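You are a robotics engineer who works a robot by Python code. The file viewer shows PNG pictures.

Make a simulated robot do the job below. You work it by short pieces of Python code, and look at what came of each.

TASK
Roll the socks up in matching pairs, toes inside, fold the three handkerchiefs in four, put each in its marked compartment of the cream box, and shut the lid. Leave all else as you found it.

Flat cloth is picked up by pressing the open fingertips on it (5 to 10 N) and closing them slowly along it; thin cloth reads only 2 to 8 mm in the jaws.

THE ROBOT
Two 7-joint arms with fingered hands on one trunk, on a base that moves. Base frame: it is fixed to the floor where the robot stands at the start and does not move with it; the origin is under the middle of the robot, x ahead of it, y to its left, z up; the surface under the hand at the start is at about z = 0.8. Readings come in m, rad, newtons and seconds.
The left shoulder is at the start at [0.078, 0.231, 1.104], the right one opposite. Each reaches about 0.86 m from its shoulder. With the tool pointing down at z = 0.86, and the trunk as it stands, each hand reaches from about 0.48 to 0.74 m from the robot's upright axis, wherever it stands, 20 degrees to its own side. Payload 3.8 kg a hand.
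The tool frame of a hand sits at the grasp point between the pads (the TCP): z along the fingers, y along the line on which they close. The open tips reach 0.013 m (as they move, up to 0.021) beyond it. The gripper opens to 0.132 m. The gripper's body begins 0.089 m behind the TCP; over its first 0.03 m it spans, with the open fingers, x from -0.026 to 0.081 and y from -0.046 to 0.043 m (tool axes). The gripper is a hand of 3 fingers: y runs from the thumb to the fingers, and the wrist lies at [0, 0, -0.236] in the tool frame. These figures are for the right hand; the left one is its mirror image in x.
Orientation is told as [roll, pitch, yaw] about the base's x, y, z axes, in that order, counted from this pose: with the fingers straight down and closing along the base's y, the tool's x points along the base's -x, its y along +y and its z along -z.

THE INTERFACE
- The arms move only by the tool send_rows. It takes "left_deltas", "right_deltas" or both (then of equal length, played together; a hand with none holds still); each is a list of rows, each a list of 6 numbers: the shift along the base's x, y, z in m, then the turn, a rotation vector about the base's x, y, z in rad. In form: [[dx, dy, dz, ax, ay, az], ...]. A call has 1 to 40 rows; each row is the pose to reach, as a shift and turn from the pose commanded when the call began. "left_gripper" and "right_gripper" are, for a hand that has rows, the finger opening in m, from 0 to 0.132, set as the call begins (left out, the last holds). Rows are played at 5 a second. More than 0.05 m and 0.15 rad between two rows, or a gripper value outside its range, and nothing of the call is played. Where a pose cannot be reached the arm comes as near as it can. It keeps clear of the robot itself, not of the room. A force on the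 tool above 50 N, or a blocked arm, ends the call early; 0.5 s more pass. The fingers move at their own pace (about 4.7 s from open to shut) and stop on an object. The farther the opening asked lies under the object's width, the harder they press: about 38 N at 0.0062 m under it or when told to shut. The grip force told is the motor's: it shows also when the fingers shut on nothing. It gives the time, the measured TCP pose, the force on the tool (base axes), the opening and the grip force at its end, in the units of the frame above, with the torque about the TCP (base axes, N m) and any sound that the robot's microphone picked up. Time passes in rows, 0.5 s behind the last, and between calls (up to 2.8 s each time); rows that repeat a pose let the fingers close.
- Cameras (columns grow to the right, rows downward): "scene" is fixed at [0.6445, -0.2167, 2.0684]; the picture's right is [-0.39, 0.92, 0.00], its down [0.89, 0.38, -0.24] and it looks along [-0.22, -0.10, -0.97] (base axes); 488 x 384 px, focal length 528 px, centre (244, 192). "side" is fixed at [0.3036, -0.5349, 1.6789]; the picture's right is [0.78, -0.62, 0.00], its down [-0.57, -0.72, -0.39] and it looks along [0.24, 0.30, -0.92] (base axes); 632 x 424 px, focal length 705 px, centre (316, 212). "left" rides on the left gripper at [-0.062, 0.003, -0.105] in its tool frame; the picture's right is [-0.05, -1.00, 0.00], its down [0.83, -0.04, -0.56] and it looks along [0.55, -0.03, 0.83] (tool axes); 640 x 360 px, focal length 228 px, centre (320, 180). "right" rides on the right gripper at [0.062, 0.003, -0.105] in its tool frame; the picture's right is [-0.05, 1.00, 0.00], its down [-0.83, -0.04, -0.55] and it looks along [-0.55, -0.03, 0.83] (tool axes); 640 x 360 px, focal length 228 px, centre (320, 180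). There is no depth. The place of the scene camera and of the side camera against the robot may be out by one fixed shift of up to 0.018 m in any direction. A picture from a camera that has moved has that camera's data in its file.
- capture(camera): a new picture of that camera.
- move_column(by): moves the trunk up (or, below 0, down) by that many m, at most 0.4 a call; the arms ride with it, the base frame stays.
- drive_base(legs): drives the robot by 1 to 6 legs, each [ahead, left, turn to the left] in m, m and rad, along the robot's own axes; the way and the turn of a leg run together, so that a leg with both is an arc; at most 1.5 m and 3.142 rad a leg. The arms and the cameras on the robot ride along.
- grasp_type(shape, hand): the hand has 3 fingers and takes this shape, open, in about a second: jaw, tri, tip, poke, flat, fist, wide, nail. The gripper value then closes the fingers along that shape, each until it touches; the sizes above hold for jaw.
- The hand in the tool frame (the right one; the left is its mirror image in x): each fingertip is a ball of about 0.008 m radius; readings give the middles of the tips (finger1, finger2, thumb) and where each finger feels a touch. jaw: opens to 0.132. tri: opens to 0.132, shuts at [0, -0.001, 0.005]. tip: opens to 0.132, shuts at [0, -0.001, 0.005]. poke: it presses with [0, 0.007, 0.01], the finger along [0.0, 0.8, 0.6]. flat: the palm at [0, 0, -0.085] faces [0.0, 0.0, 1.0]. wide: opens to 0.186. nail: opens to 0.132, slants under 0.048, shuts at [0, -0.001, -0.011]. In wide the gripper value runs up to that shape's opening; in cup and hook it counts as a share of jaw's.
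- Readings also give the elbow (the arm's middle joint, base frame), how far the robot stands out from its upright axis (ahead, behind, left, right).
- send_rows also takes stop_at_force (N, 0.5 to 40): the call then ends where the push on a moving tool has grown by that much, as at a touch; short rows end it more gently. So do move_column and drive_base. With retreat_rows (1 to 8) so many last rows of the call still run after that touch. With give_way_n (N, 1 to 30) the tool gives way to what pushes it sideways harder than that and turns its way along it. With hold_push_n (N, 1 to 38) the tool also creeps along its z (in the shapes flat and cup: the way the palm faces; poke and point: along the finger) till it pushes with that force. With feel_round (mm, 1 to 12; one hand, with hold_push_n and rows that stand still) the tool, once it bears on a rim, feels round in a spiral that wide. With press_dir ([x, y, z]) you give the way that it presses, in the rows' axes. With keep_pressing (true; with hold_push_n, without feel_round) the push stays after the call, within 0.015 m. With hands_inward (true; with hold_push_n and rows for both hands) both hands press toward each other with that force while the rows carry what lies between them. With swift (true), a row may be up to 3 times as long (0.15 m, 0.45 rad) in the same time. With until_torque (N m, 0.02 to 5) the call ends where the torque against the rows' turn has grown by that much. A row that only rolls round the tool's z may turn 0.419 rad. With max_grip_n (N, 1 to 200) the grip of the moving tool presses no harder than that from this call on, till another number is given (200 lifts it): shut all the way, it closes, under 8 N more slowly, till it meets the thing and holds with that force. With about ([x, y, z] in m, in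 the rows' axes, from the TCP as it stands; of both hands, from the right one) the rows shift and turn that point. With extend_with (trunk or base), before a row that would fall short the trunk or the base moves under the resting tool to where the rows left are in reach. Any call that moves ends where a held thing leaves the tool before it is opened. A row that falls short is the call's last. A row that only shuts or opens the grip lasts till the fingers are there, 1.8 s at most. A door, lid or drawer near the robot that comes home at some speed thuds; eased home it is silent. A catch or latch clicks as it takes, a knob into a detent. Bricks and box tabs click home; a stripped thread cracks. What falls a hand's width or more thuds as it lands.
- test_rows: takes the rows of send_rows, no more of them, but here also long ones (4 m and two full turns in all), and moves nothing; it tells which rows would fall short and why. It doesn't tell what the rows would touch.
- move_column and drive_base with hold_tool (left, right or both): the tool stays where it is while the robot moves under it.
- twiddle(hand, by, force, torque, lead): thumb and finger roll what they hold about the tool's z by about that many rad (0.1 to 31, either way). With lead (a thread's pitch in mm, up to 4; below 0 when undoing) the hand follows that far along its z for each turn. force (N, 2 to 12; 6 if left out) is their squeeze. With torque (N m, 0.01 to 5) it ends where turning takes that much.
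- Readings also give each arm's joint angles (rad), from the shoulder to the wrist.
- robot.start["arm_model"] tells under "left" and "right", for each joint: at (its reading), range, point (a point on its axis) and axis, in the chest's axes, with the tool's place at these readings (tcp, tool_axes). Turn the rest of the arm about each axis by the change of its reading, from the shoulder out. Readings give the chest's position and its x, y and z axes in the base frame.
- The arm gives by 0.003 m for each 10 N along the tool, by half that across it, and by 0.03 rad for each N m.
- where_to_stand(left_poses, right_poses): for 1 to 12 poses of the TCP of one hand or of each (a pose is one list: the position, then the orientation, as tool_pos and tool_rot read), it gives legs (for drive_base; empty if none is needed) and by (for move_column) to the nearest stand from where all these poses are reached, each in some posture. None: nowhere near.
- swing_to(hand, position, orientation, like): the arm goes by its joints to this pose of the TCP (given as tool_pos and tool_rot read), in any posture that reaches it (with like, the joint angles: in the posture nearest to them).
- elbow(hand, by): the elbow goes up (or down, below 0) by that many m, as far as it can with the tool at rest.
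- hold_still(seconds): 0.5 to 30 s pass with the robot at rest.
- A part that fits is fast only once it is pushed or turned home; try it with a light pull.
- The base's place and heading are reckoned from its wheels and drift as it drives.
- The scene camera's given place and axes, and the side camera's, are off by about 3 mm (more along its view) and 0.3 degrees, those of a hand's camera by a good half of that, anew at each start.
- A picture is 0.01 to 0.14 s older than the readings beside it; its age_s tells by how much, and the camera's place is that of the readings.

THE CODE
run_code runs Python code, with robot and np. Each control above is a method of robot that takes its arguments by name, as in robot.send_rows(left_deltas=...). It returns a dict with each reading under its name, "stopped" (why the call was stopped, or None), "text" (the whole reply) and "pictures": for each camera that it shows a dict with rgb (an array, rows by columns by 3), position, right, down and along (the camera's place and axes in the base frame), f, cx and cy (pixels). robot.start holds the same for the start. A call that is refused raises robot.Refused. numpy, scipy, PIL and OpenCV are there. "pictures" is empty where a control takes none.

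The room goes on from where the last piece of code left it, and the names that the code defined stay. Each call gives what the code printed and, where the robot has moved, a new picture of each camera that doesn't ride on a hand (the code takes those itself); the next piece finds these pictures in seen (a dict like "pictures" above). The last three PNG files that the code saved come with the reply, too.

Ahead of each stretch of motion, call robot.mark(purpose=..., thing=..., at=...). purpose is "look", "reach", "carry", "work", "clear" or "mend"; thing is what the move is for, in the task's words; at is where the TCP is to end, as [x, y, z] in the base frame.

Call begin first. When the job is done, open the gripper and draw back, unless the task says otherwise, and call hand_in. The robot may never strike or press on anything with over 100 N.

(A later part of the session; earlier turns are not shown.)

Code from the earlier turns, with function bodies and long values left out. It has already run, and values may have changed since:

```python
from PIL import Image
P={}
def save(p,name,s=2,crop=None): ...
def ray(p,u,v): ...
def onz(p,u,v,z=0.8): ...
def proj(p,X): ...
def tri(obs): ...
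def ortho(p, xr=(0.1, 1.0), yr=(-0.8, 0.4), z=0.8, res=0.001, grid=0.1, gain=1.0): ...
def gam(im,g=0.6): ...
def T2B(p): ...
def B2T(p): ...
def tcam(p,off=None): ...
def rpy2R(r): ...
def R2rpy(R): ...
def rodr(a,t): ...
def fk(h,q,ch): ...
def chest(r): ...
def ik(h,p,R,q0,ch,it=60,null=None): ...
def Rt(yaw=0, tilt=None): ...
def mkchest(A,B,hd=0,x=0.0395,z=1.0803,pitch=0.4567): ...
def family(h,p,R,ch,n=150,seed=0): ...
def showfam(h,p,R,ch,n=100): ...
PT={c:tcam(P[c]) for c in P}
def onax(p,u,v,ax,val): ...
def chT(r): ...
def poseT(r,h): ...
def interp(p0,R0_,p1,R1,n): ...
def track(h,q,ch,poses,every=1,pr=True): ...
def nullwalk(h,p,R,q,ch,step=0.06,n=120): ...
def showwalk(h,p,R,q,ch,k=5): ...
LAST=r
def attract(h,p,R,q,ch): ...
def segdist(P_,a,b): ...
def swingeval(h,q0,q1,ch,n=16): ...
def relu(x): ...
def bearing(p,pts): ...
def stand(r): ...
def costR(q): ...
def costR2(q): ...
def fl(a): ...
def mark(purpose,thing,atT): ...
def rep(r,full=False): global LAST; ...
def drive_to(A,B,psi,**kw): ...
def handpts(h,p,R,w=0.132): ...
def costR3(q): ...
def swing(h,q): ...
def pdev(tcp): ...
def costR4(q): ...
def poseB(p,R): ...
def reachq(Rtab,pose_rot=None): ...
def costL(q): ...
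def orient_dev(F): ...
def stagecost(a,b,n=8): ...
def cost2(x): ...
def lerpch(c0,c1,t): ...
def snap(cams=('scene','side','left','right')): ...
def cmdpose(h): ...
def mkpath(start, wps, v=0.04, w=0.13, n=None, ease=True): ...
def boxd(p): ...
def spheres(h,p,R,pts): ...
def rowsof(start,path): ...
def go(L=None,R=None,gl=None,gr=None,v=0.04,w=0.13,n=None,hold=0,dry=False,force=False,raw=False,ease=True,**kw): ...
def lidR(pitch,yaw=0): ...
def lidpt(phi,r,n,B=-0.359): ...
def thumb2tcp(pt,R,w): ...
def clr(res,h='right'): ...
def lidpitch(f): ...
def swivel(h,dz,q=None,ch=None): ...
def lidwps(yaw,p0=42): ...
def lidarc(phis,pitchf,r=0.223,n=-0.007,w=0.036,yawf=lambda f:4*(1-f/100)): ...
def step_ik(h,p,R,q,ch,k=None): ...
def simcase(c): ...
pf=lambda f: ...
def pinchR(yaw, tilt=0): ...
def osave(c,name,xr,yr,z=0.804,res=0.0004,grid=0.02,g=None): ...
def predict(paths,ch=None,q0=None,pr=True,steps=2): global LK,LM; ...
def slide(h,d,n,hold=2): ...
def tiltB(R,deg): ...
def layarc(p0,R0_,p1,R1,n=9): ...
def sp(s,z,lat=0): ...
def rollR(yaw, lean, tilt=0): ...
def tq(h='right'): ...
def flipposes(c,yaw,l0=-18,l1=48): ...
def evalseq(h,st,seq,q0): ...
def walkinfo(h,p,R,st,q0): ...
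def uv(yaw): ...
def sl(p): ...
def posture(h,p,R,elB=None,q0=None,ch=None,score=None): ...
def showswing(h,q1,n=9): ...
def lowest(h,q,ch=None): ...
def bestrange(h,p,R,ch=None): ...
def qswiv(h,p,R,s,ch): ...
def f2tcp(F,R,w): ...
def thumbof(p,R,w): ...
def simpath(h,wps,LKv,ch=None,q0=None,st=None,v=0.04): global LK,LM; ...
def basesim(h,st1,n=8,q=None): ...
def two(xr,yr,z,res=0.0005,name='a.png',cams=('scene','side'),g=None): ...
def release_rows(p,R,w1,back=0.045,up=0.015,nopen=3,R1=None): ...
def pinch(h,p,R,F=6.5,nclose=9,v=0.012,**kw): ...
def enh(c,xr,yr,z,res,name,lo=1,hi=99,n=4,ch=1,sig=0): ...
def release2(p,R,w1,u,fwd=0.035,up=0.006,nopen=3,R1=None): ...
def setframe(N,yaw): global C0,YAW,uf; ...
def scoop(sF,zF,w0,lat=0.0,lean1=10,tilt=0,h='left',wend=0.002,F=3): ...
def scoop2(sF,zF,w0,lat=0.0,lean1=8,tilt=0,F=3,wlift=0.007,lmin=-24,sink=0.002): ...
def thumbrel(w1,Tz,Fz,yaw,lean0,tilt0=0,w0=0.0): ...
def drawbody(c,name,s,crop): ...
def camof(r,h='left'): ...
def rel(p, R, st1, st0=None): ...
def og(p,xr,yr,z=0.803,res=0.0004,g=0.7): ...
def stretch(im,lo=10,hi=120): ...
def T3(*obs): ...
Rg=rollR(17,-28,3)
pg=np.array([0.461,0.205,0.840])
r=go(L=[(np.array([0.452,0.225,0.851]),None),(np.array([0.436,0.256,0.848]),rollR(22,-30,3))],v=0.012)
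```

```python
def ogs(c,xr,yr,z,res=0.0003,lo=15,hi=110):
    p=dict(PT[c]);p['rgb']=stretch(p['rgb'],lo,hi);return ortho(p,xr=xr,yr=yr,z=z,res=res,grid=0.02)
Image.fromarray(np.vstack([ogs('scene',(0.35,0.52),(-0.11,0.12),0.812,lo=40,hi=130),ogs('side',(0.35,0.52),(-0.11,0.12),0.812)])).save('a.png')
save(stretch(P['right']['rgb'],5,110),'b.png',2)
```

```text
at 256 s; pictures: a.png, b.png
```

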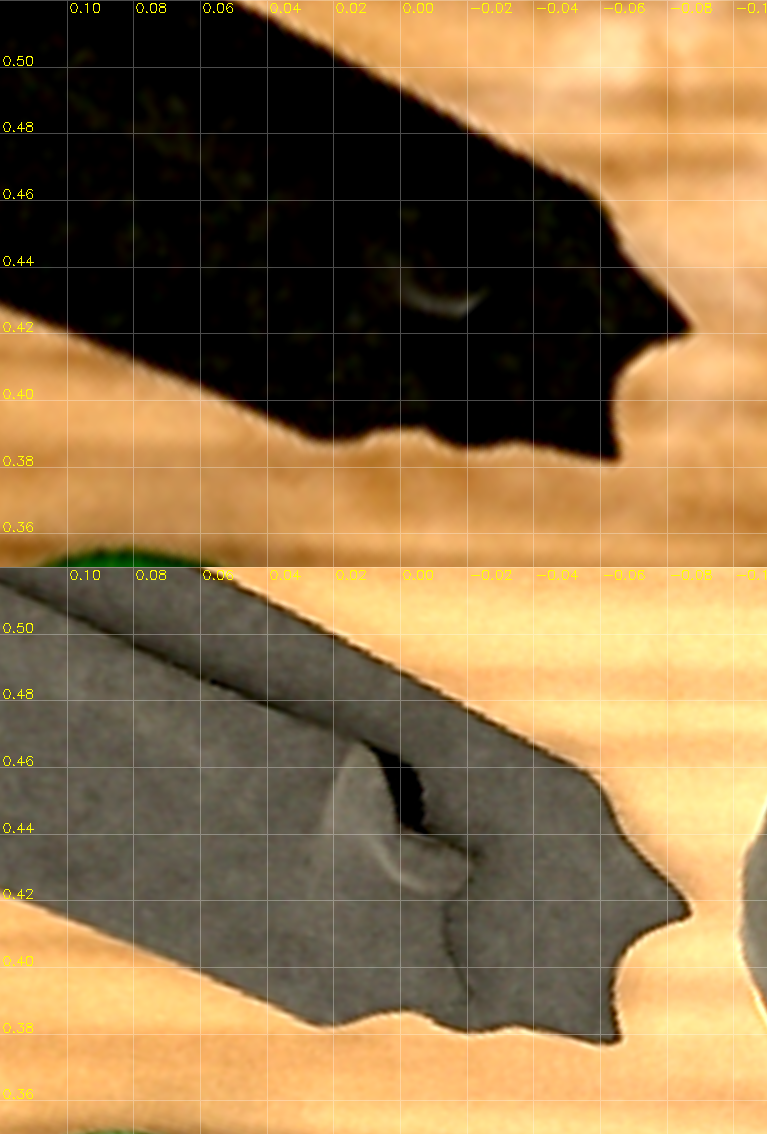

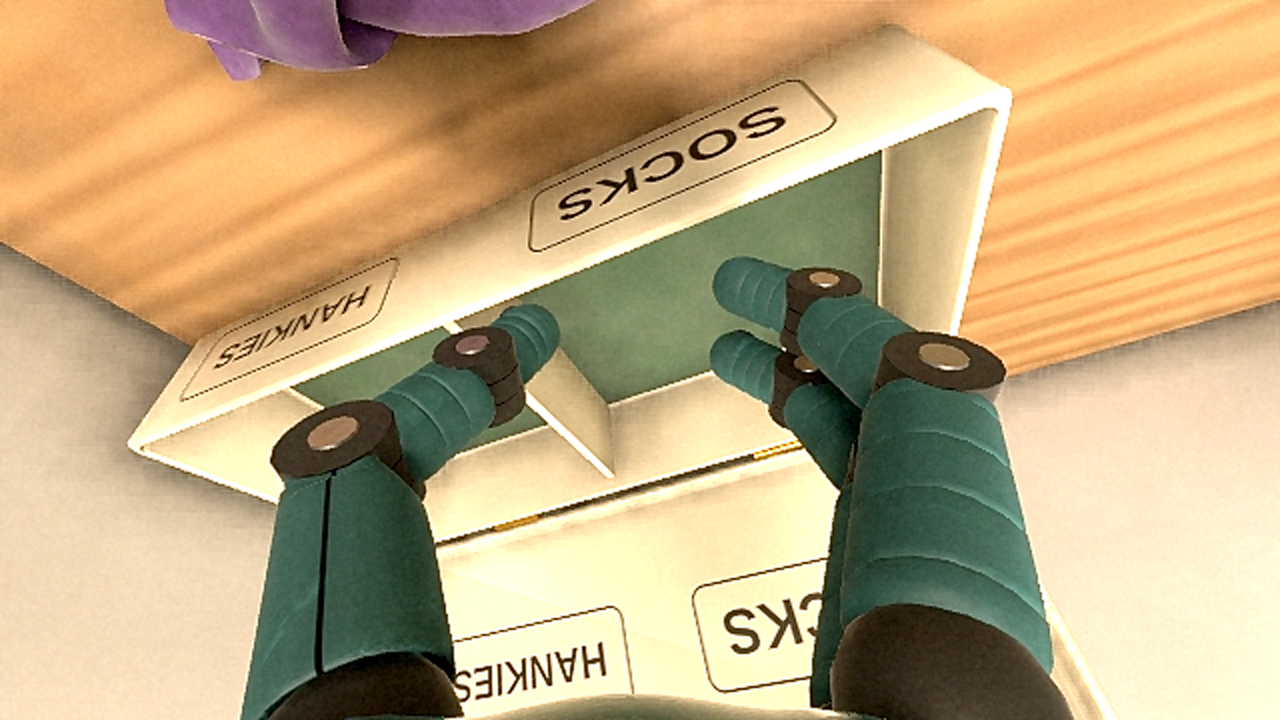

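```python
Rq=rollR(-20,-4,11);pq=np.array([0.436,0.002,0.8228])
mark('mend','black sock',pq)
r=go(R=[(np.array([0.45,-0.09,0.905]),None),(pq+[0,0,0.032],Rq)],L=[])
snap()
save(stretch(P['right']['rgb'],5,80),'a.png',3,(150,20,500,260))
Image.fromarray(ogs('right',(0.36,0.50),(-0.09,0.08),0.82,lo=5,hi=80)).save('b.png')
print(proj(PT['right'],pq))
```

```text
pred left 9 rows; err 0.000 wallL 0.109 wallR 0.692 back 0.366 table 0.094 box 0.279 atlim [] el [0.172 0.175 1.048] q [ 1.18  0.32 -0.29  0.73  0.06 -1.88  2.  ]
 pred right 9 rows; err 0.000 wallL 0.303 wallR 0.084 back 0.391 table 0.114 box 0.119 atlim [] el [ 0.211 -0.238  1.067] q [ 1.34  0.02 -0.75  0.88  0.66 -1.59 -0.22]
 pred arms apart 0.056
   alt right elbow B range -0.453 -0.241 end [ 0.215 -0.241  1.073] ok True
t 257.9 stand [-0.119 -0.123  5.785] stopped: None
  L p [0.4356 0.2562 0.8478] z [-0.14  0.48 -0.86] y [-0.33  0.8   0.5 ] w 0.0000 gf 14.9 F [ 0.4 -0.4  0.9] el [0.172 0.175 1.048] q [ 1.18  0.32 -0.29  0.73  0.06 -1.88  2.  ]
  R p [0.4365 0.0022 0.8542] z [ 0.21 -0.01 -0.98] y [0.34 0.94 0.06] w 0.0415 gf 0.1 F [-0.4  0.1 -0.2] el [ 0.21  -0.236  1.067] q [ 1.34  0.01 -0.74  0.87  0.65 -1.59 -0.23]
   > left joints allow a turn about the tool's z of: [5.236, -1.047]
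   > right joints allow a turn about the tool's z of: [3.665, -2.967]
   > stops so far: 2
[316.37681627 133.46752766]
at 258 s; pictures: scene, side, a.png, b.png
```

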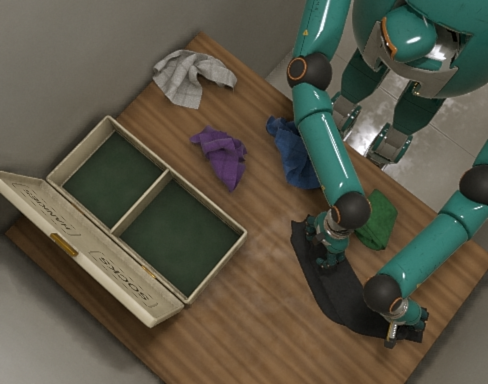

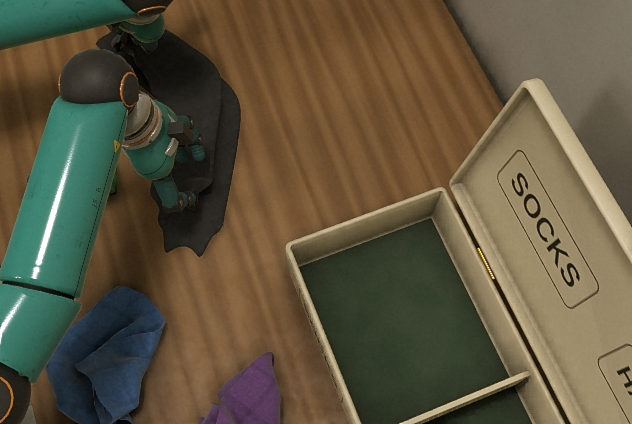

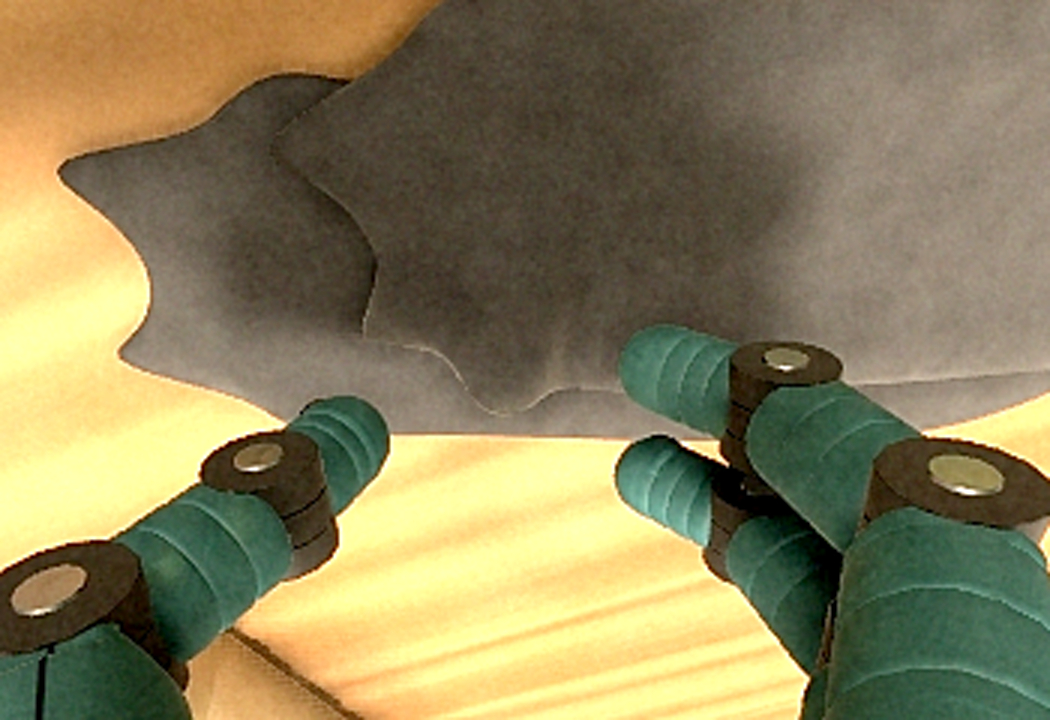

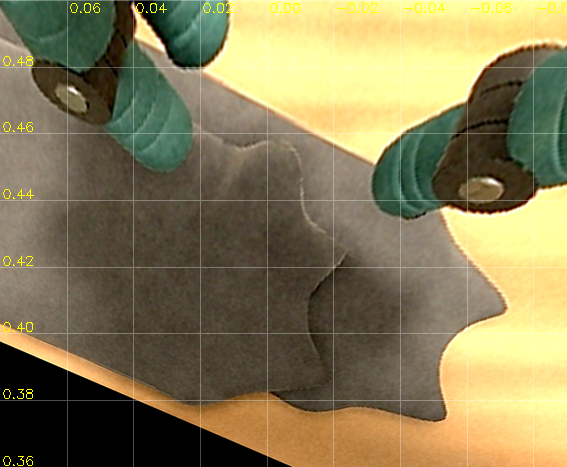

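```python
save(stretch(P['side']['rgb'],15,110),'a.png',8,(150,140,260,265))
sd=PT['side']
pts={'shoulder':((316.7,156.7),(0.468,0.012)),'inner':((294,136),(0.441,-0.002)),'farhorn':((272,132),(0.432,-0.021)),'notch':((275,108),(0.413,-0.013)),'nearhorn':((242,69),(0.391,-0.021)),'K1 farhorn':((190,138),(0.416,-0.087)),'K1 notch':((199,115),(0.398,-0.065))}
for k,(uv,ab) in pts.items():
    s_=proj(sd,np.r_[ab,0.812]);print(k,T3(('right',*uv),('side',*s_)))
```

```text
shoulder (array([ 4.618e-01, -4.000e-04,  8.223e-01]), [array([10.9,  5.7]), array([-2.5,  6. ])])
inner (array([ 0.4373, -0.0097,  0.8208]), [array([6.5, 4. ]), array([-1.9,  3.1])])
farhorn (array([ 0.4298, -0.0242,  0.8152]), [array([3.6, 2.4]), array([-1.2,  1.7])])
notch (array([ 0.4132, -0.0148,  0.8158]), [array([-0.1, -0.1]), array([ 0., -0.])])
nearhorn (array([ 0.3895, -0.0207,  0.8102]), [array([2.2, 2.1]), array([-0.9,  0.7])])
K1 farhorn (array([ 0.4145, -0.084 ,  0.8031]), [array([1.7, 1.2]), array([-0.8,  0.7])])
K1 notch (array([ 0.3991, -0.063 ,  0.8084]), [array([-2.1, -1.5]), array([ 0.8, -0.7])])
at 258 s; pictures: a.png
```

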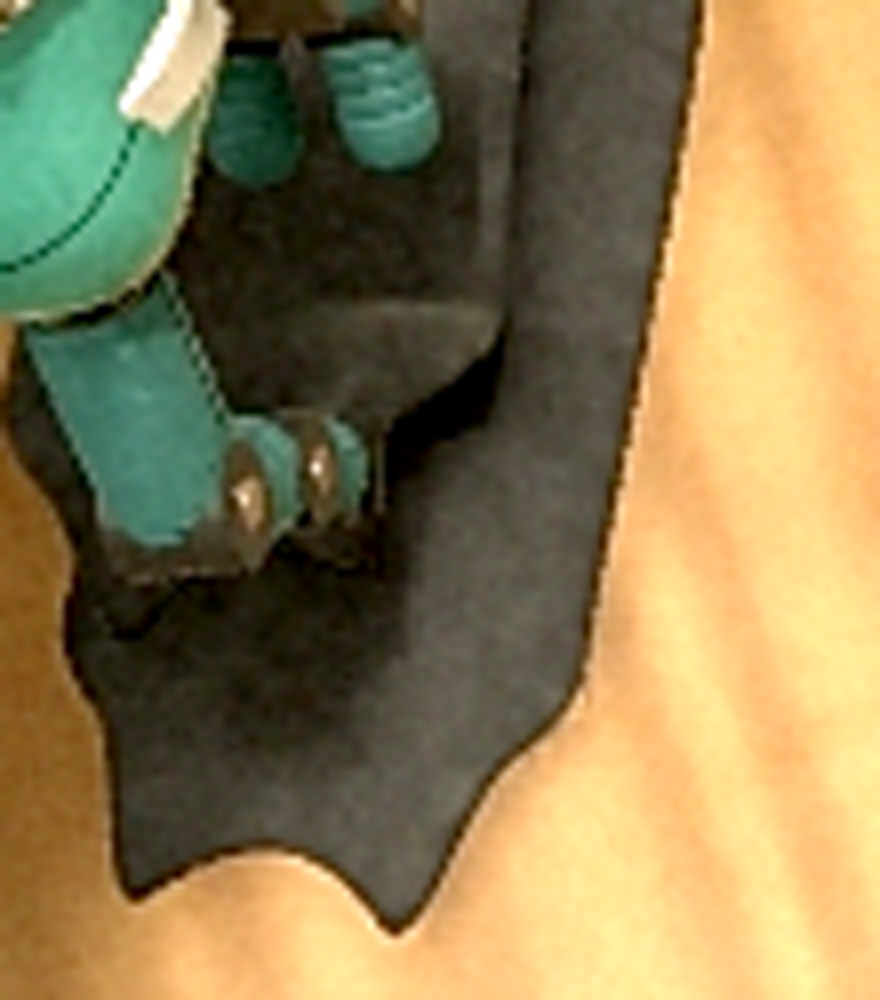

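```python
def tips(h,r=None):
    r=r or LAST;return [l for l in r['text'].split('\n') if l.startswith(h+'_fingertips') or l.startswith(h+'_touch')]
def tcpT(T,R,w): return np.array(T)-R@np.array([0,-w/2-0.009,0.004])
w0=0.0415;R1=rollR(-3,-22,2);p1=tcpT([0.446,-0.027,0.8135],R1,w0)
print(p1,p1+R1@np.array([0,w0/2+0.008,0.005]))
r=go(R=[(p1+[0,-0.003,0.016],R1),(p1,R1)],L=[],v=0.015,w=0.08)
snap(['right','side'])
save(stretch(P['right']['rgb'],5,80),'a.png',3,(150,20,500,260))
save(stretch(P['side']['rgb'],15,110),'b.png',6,(130,120,280,265))
```

```text
[ 0.44722584 -0.00094224  0.82835102] [0.44889316 0.02753796 0.83448787]
 pred left 9 rows; err 0.000 wallL 0.110 wallR 0.691 back 0.366 table 0.094 box 0.278 atlim [] el [0.172 0.175 1.047] q [ 1.17  0.32 -0.29  0.73  0.06 -1.88  2.  ]
 pred right 9 rows; err 0.000 wallL 0.309 wallR 0.220 back 0.411 table 0.081 box 0.089 atlim [] el [ 0.211 -0.288  1.034] q [ 1.2   0.13 -0.59  0.9   0.92 -1.38 -0.73]
 pred arms apart 0.059
t 260.1 stand [-0.119 -0.123  5.785] stopped: None
  L p [0.4357 0.2564 0.8478] z [-0.14  0.48 -0.86] y [-0.33  0.8   0.5 ] w 0.0000 gf 15.3 F [ 0.6 -0.2  0.9] el [0.171 0.175 1.048] q [ 1.18  0.32 -0.29  0.73  0.06 -1.88  2.  ]
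  R p [ 4.470e-01 -4.000e-04  8.284e-01] z [ 0.06  0.37 -0.93] y [0.05 0.93 0.37] w 0.0415 gf 0.0 F [ 0.   0.  -0.2] el [ 0.211 -0.287  1.034] q [ 1.2   0.13 -0.59  0.9   0.91 -1.38 -0.72]
   > left joints allow a turn about the tool's z of: [5.236, -1.047]
   > right joints allow a turn about the tool's z of: [4.189, -2.269]
   > stops so far: 2
at 260 s; pictures: scene, side, a.png, b.png
```

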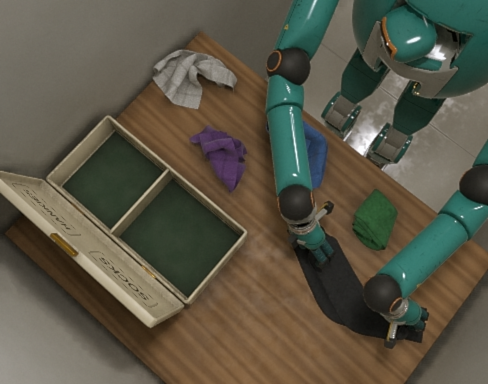

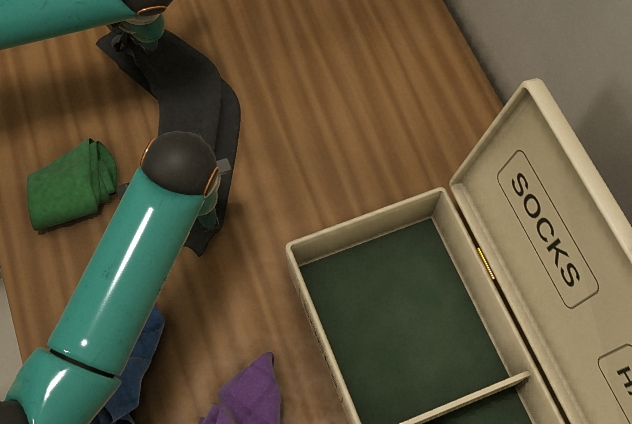

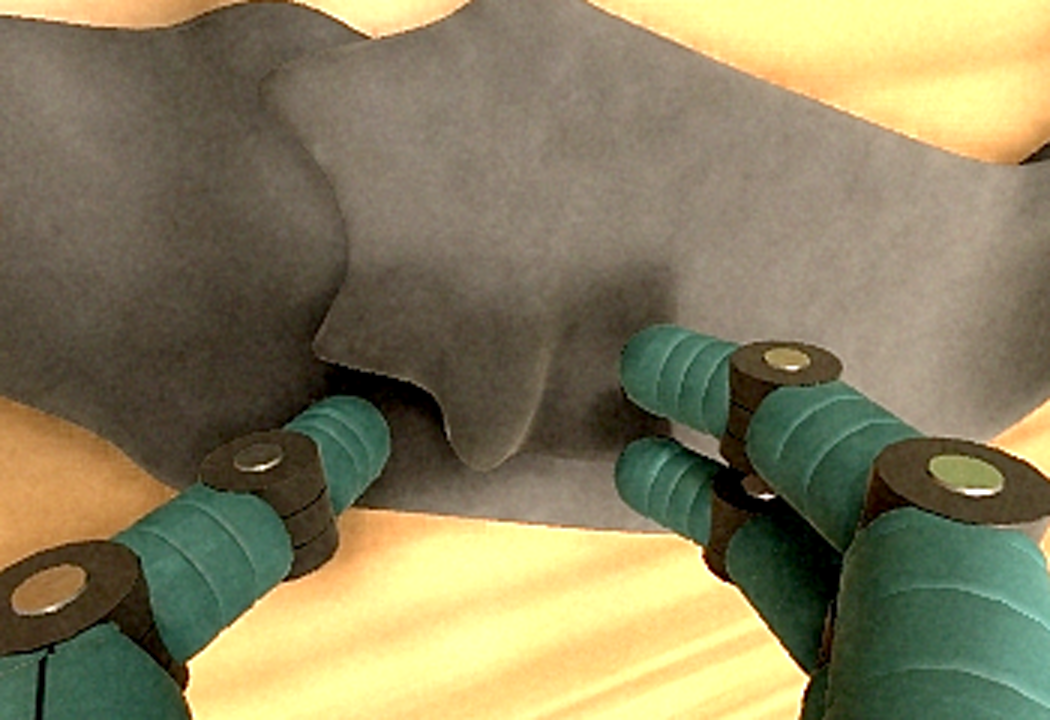

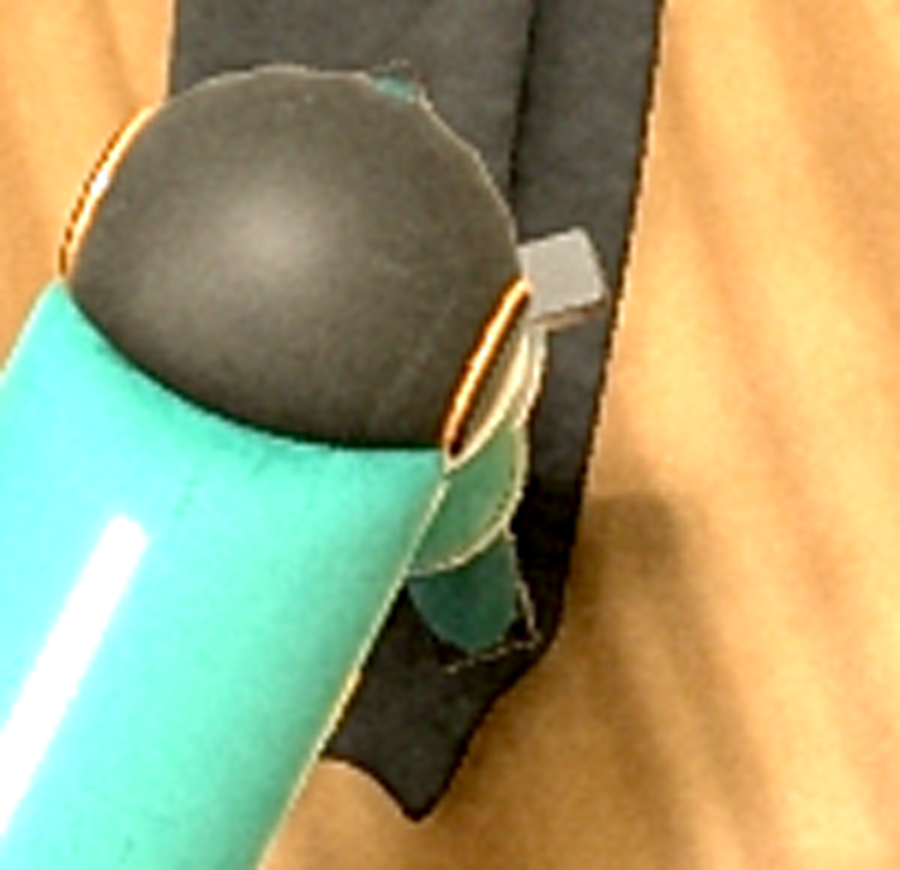

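```python
rows=[]
for k in range(1,9):
    w_=max(0.002,w0-0.0056*(k-0.3));t=min(1,k/7)
    T=np.array([0.446-0.003*t,-0.027+0.028*(w0-w_)/(w0-0.002),0.8135]);rows.append((tcpT(T,R1,w_),R1))
r=go(R=rows,raw=True,gr=0.0);print(tips('right'))
snap(['right'])
save(stretch(P['right']['rgb'],5,80),'a.png',3,(150,20,500,260))
```

```text
pred right 8 rows; err 0.000 wallL 0.345 wallR 0.223 back 0.411 table 0.074 box 0.089 atlim [] el [ 0.209 -0.28   1.033] q [ 1.2   0.1  -0.59  0.87  0.9  -1.36 -0.73]
t 262.2 stand [-0.119 -0.123  5.785] stopped: None
  L p [0.4356 0.2564 0.8477] z [-0.14  0.48 -0.86] y [-0.33  0.8   0.5 ] w 0.0000 gf 15.7 F [ 0.6 -0.6  0.9] el [0.172 0.174 1.048] q [ 1.18  0.32 -0.29  0.73  0.06 -1.88  2.  ]
  R p [0.443  0.0083 0.8215] z [ 0.05  0.38 -0.92] y [0.05 0.92 0.38] w 0.0000 gf 8.4 F [ 0.1 -0.4 -0.3] el [ 0.209 -0.28   1.033] q [ 1.2   0.1  -0.59  0.87  0.91 -1.36 -0.74]
   > right joints allow a turn about the tool's z of: [4.189, -2.269]
   > stops so far: 2
['right_fingertips: [[0.0123, 0.0077, 0.0071], [-0.0123, 0.0058, 0.0067], [0.0, -0.0103, 0.0061]]']
at 262 s; pictures: scene, side, a.png
```

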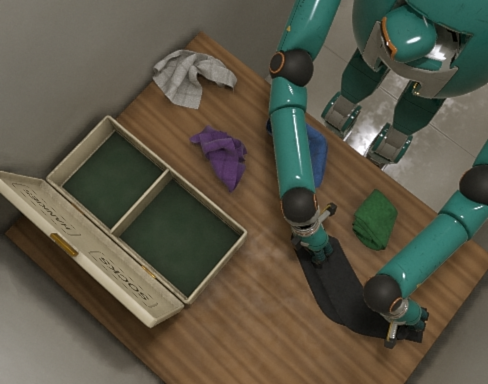

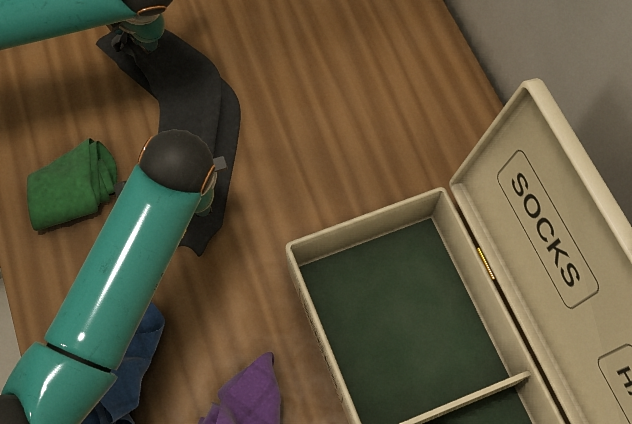

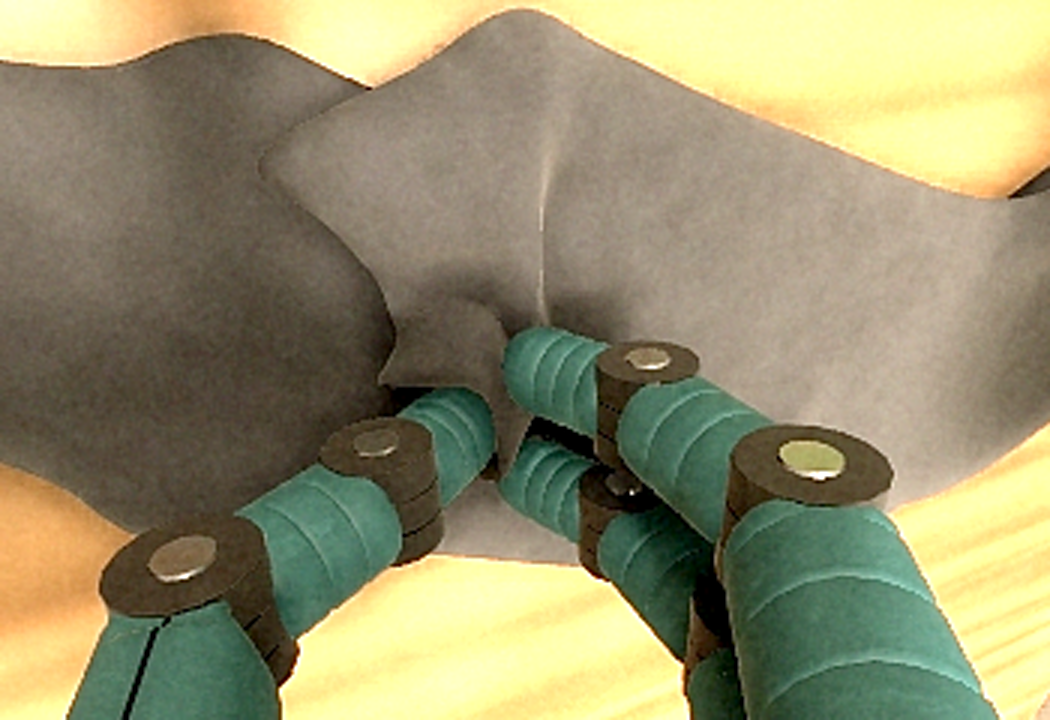

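```python
pr,Rr=cmdpose('right')
mark('mend','black sock',pr+[0.002,-0.052,0.008])
r=go(R=[(pr+[0,-0.01,0.007],None),(pr+[0.001,-0.052,0.008],None)],v=0.01,stop_at_force=2.5)
print(tips('right'),tips('left'))
snap()
save(stretch(P['right']['rgb'],5,80),'a.png',2)
save(stretch(P['left']['rgb'],5,90),'b.png',2)
osave('scene','c.png',(0.33,0.58),(-0.12,0.36),0.805,0.0005,g=0.55)
```

```text
pred right 7 rows; err 0.000 wallL 0.350 wallR 0.202 back 0.412 table 0.077 box 0.062 atlim [] el [ 0.208 -0.328  1.017] q [ 1.11  0.23 -0.57  1.06  0.94 -1.44 -0.73]
t 264.8 stand [-0.119 -0.123  5.785] stopped: None
  L p [0.4357 0.2557 0.8476] z [-0.14  0.48 -0.86] y [-0.32  0.8   0.5 ] w 0.0000 gf 15.1 F [ 0.7 -2.3  0.7] el [0.172 0.174 1.048] q [ 1.18  0.32 -0.29  0.73  0.06 -1.88  2.  ]
  R p [ 0.4438 -0.0431  0.829 ] z [ 0.05  0.38 -0.92] y [0.05 0.92 0.38] w 0.0000 gf 14.7 F [-0.   1.9 -0.2] el [ 0.207 -0.328  1.016] q [ 1.11  0.22 -0.56  1.06  0.93 -1.44 -0.73]
   > right joints allow a turn about the tool's z of: [4.363, -2.269]
   > stops so far: 2
['right_fingertips: [[0.0123, 0.0078, 0.0067], [-0.0123, 0.0058, 0.0067], [0.0, -0.0077, 0.0049]]'] ['left_fingertips: [[-0.0122, 0.0055, 0.0069], [0.0118, 0.0071, 0.0058], [0.0003, -0.0069, 0.0051]]']
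at 265 s; pictures: scene, side, a.png, b.png, c.png
```

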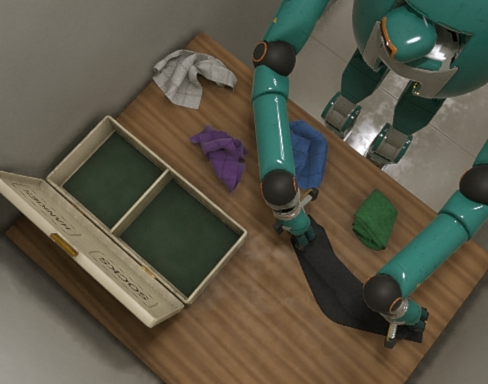

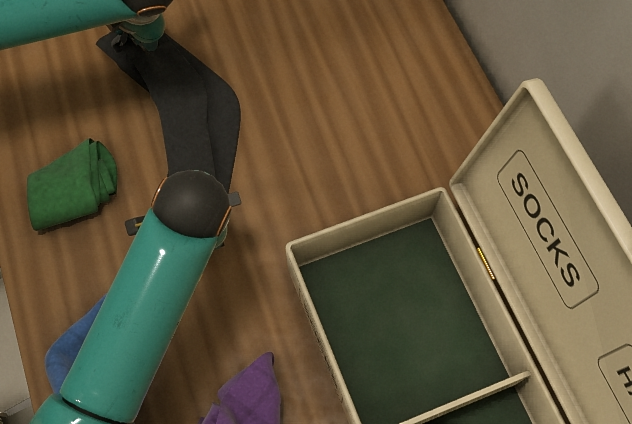

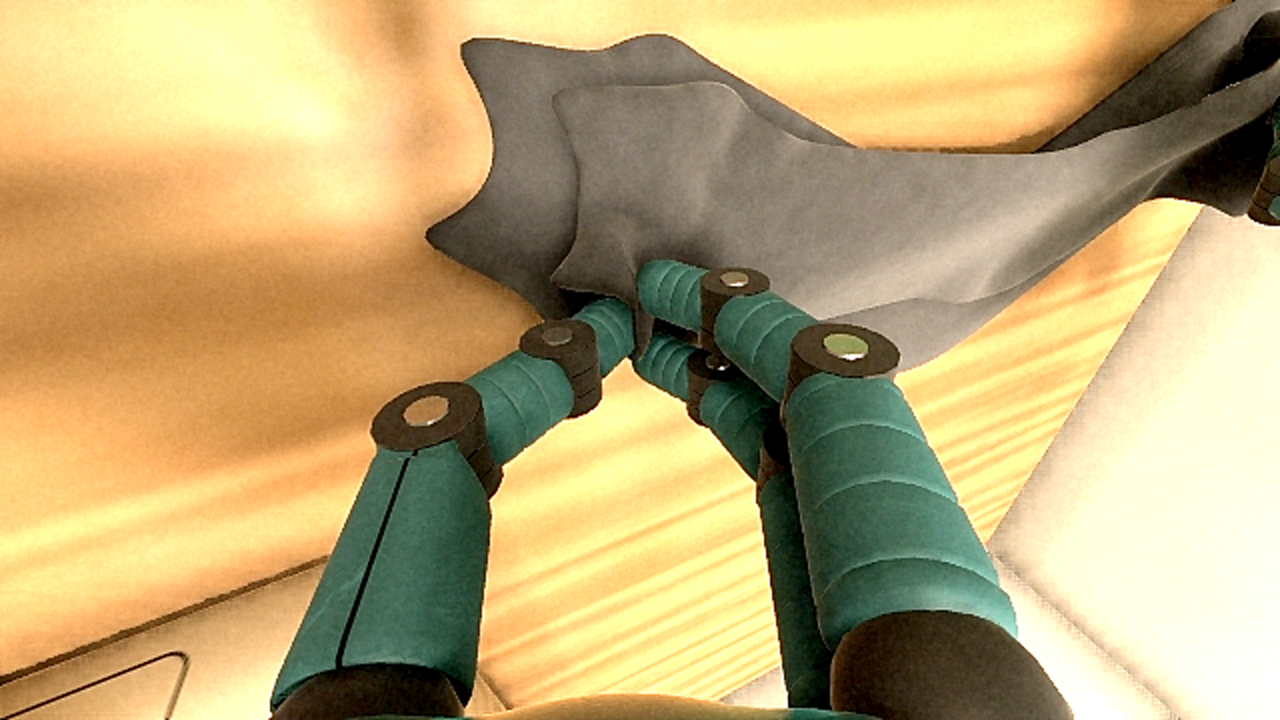

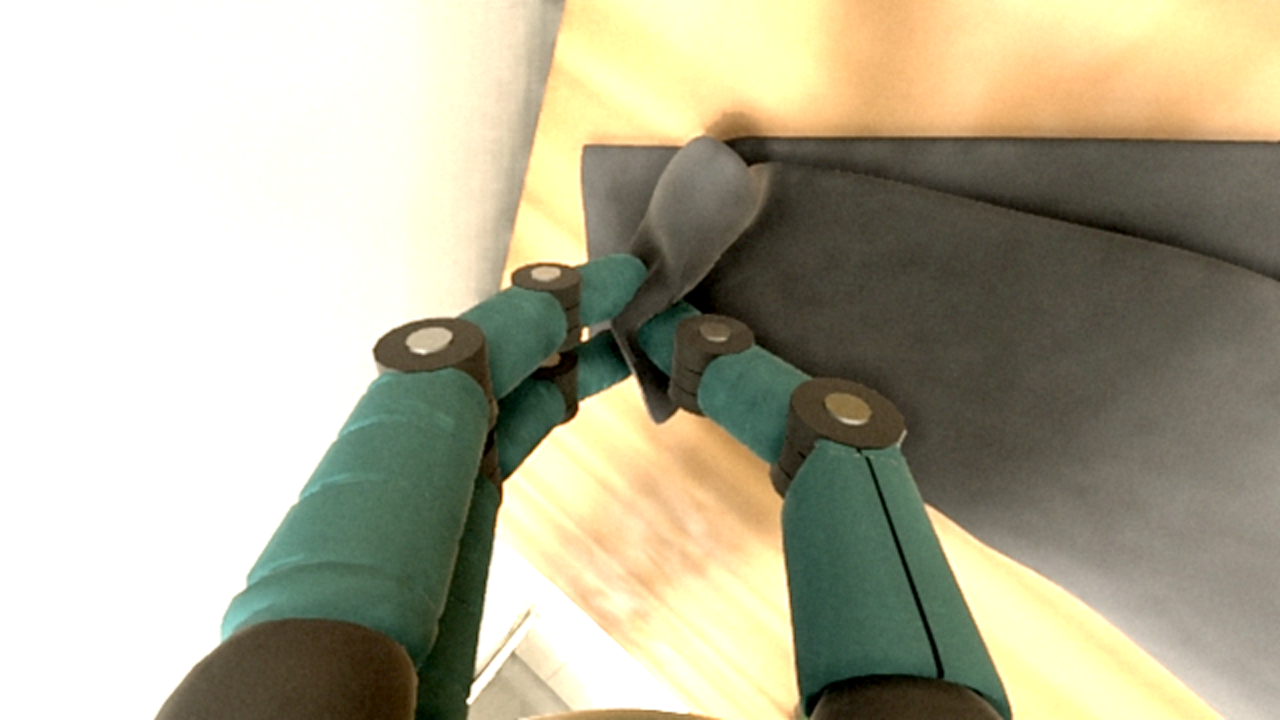

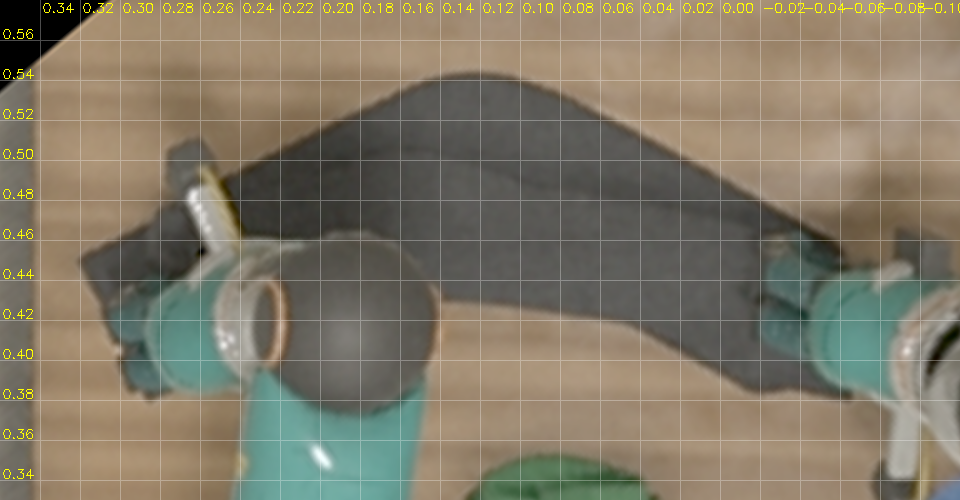

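```python
Rl=rollR(20,-5,3)
mark('mend','black sock',[0.453,0.224,0.826])
r=go(L=[(np.array([0.447,0.238,0.835]),rollR(21,-18,3)),(np.array([0.454,0.223,0.827]),Rl)],v=0.008,w=0.07)
snap()
save(stretch(P['right']['rgb'],5,80),'a.png',2)
save(stretch(P['left']['rgb'],5,90),'b.png',2)
Image.fromarray(np.vstack([og(PT['scene'],(0.33,0.58),(-0.12,0.36),0.805,0.0005,0.55),ogs('side',(0.33,0.58),(-0.12,0.36),0.805,0.0005)])).save('c.png')
```

```text
pred left 8 rows; err 0.000 wallL 0.092 wallR 0.692 back 0.363 table 0.087 box 0.280 atlim [] el [0.153 0.198 1.023] q [ 1.07  0.35 -0.06  0.89  0.28 -1.78  1.93]
t 266.9 stand [-0.119 -0.123  5.785] stopped: None
  L p [0.4539 0.2238 0.8272] z [ 0.03  0.1  -0.99] y [-0.34  0.93  0.09] w 0.0000 gf 15.8 F [ 0.2 -0.1  0.5] el [0.152 0.202 1.022] q [ 1.06  0.36 -0.09  0.91  0.31 -1.78  1.95]
  R p [ 0.4441 -0.0436  0.8292] z [ 0.05  0.38 -0.92] y [0.05 0.92 0.38] w 0.0000 gf 15.2 F [ 0.1 -0.1 -0.2] el [ 0.208 -0.328  1.016] q [ 1.11  0.23 -0.56  1.06  0.93 -1.44 -0.73]
   > left joints allow a turn about the tool's z of: [5.236, -1.396]
   > stops so far: 2
at 267 s; pictures: scene, side, a.png, b.png, c.png
```

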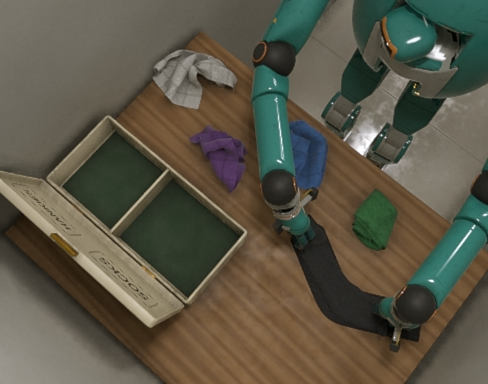

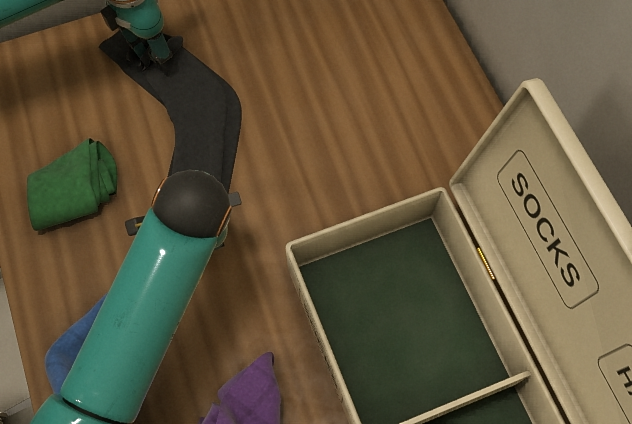

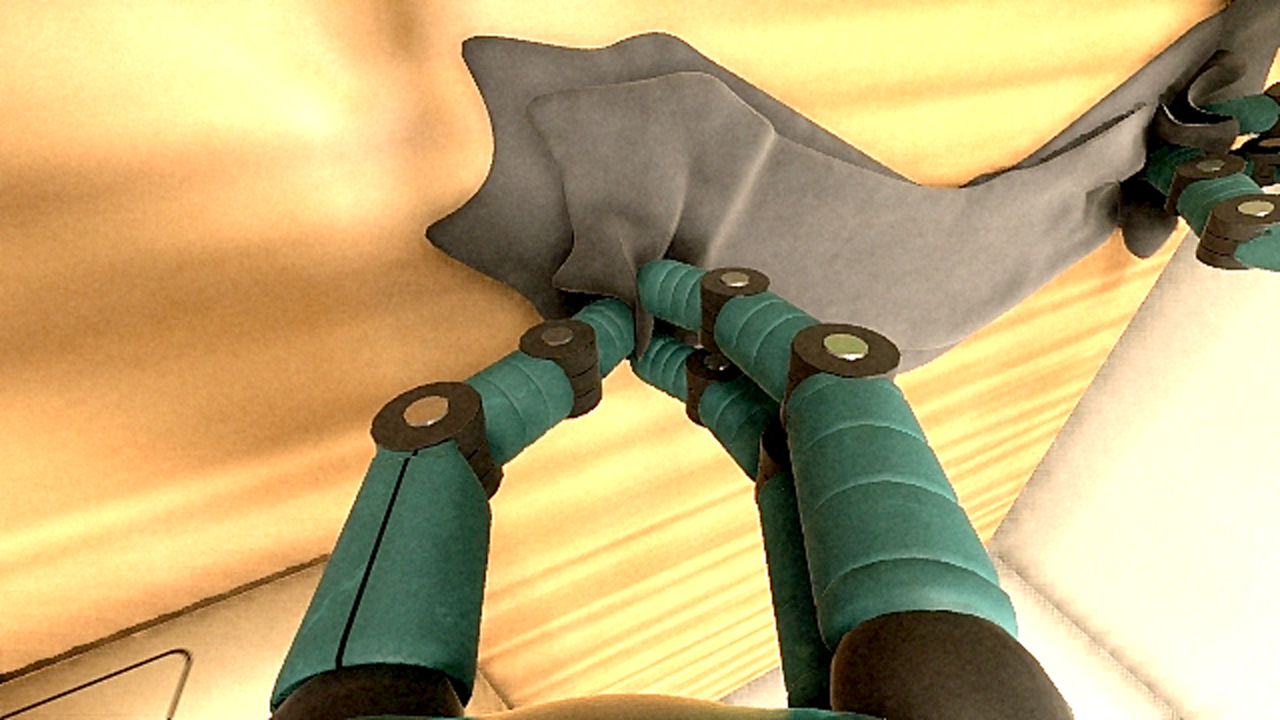

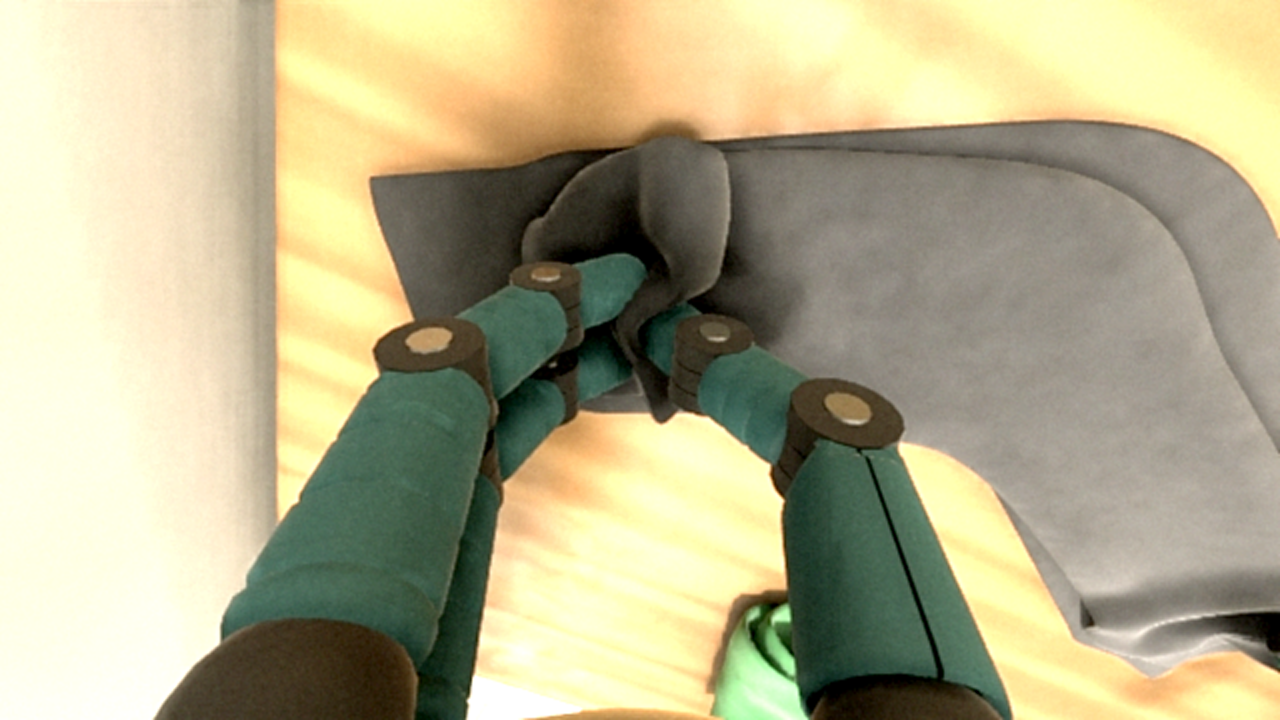

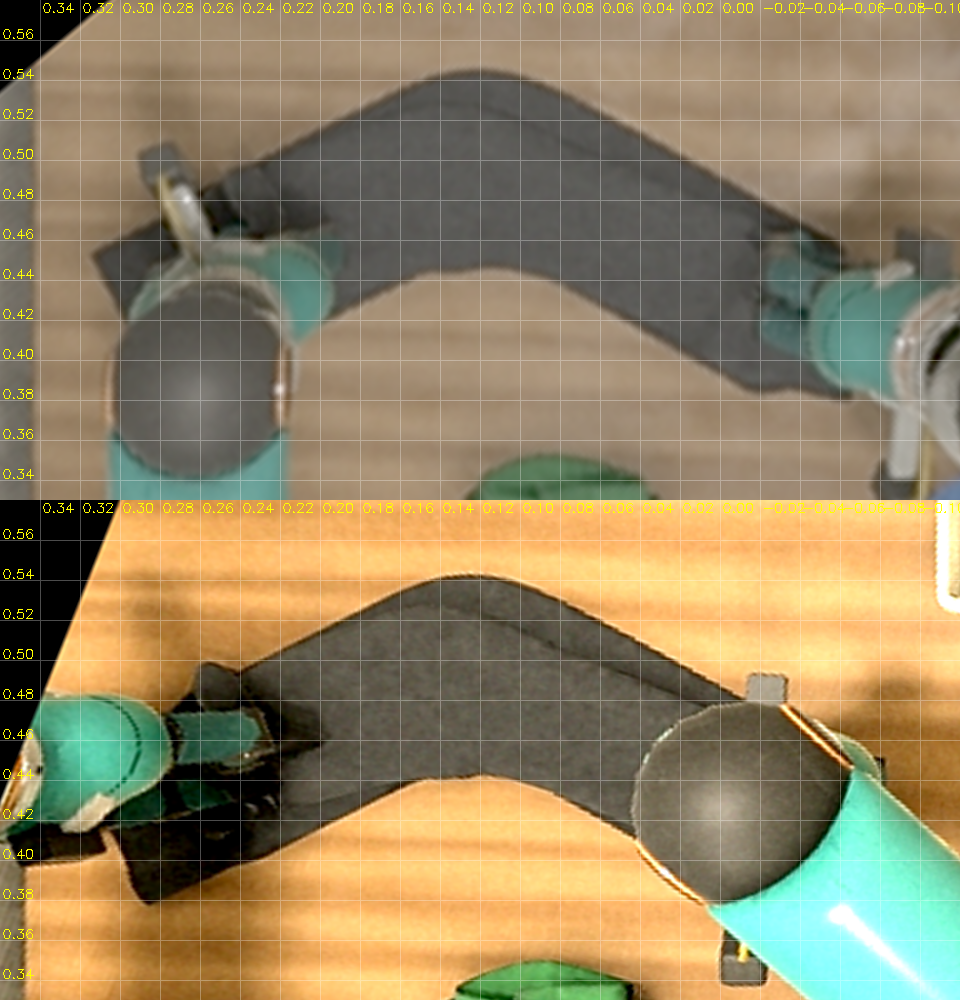

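```python
Rl=rollR(22,-3,3)
mark('work','black sock',[0.442,0.252,0.822])
r=go(L=[(np.array([0.454,0.223,0.8225]),Rl)],v=0.004)
r=go(L=[],n=3,hold_push_n=3);print(tips('left'),tq('left'))
p,R=poseT(r,'left');T0=thumbof(p,R,0.0);rows=[]
for k in range(1,13):
    w_=min(0.06,0.0056*(k-0.3));Rk=rollR(22,-3*(1-k/12),3);rows.append((tcpT(T0,Rk,w_),Rk))
r=go(L=rows,raw=True,gl=0.06,hold_push_n=3)
print(tips('left'),tq('left'))
snap()
save(stretch(P['right']['rgb'],5,80),'a.png',2)
save(stretch(P['left']['rgb'],5,90),'b.png',2)
```

```text
pred left 3 rows; err 0.000 wallL 0.087 wallR 0.705 back 0.365 table 0.083 box 0.318 atlim [] el [0.15  0.203 1.021] q [ 1.06  0.36 -0.07  0.9   0.33 -1.76  1.96]
t 267.7 stand [-0.119 -0.123  5.785] stopped: None
  L p [0.4535 0.2234 0.8233] z [ 0.02  0.06 -1.  ] y [-0.37  0.93  0.05] w 0.0000 gf 14.9 F [0.4 0.2 1.7] el [0.152 0.203 1.023] q [ 1.06  0.36 -0.06  0.89  0.33 -1.76  1.96]
  R p [ 0.4441 -0.0437  0.8291] z [ 0.05  0.38 -0.92] y [0.05 0.92 0.38] w 0.0000 gf 15.5 F [ 0.   0.  -0.2] el [ 0.208 -0.328  1.016] q [ 1.11  0.23 -0.56  1.06  0.93 -1.44 -0.73]
   > left joints allow a turn about the tool's z of: [5.236, -1.396]
   > stops so far: 2
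 pred left 3 rows; err 0.000 wallL 0.088 wallR 0.706 back 0.367 table 0.084 box 0.322 atlim [] el [0.151 0.202 1.023] q [ 1.06  0.36 -0.06  0.89  0.33 -1.76  1.96]
t 268.5 stand [-0.119 -0.123  5.785] stopped: None
  L p [0.4536 0.2236 0.8227] z [ 0.02  0.06 -1.  ] y [-0.37  0.93  0.05] w 0.0000 gf 14.7 F [ 0.3 -0.   2.1] el [0.152 0.203 1.023] q [ 1.06  0.36 -0.06  0.89  0.33 -1.76  1.96]
  R p [ 0.444  -0.0437  0.8289] z [ 0.05  0.38 -0.92] y [0.05 0.92 0.38] w 0.0000 gf 15.0 F [ 0.1 -0.1 -0.2] el [ 0.208 -0.328  1.016] q [ 1.11  0.23 -0.56  1.06  0.93 -1.44 -0.73]
   > left_mean force: [0.22, 0.1, 1.7]
   > right_mean force: [0.08, -0.06, -0.17]
   > left joints allow a turn about the tool's z of: [5.236, -1.396]
   > stops so far: 2
['left_fingertips: [[-0.0123, 0.0054, 0.0063], [0.0118, 0.0071, 0.0058], [0.0003, -0.0069, 0.0051]]'] [-0.073  0.034  0.005]
 pred left 12 rows; err 0.000 wallL 0.058 wallR 0.707 back 0.368 table 0.083 box 0.324 atlim [] el [0.136 0.224 1.011] q [ 1.    0.41 -0.01  0.97  0.38 -1.77  1.91]
t 271.5 stand [-0.119 -0.123  5.785] stopped: None
  L p [0.4422 0.2521 0.8189] z [ 0.05  0.02 -1.  ] y [-0.38  0.93 -0.  ] w 0.0333 gf 0.1 F [ 0.4 -1.8  3.5] el [0.135 0.224 1.009] q [ 0.99  0.41 -0.01  0.97  0.37 -1.76  1.91]
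  R p [ 0.4439 -0.0437  0.8288] z [ 0.05  0.38 -0.92] y [0.05 0.92 0.38] w 0.0000 gf 15.3 F [ 0.2  0.2 -0.2] el [ 0.208 -0.328  1.016] q [ 1.11  0.23 -0.56  1.06  0.93 -1.44 -0.73]
   > left joints allow a turn about the tool's z of: [5.236, -1.571]
   > stops so far: 2
['left_fingertips: [[-0.0118, 0.0219, 0.0036], [0.0121, 0.0204, 0.0048], [0.0001, -0.0274, 0.0034]]'] [-0.069 -0.016 -0.006]
at 272 s; pictures: scene, side, a.png, b.png
```

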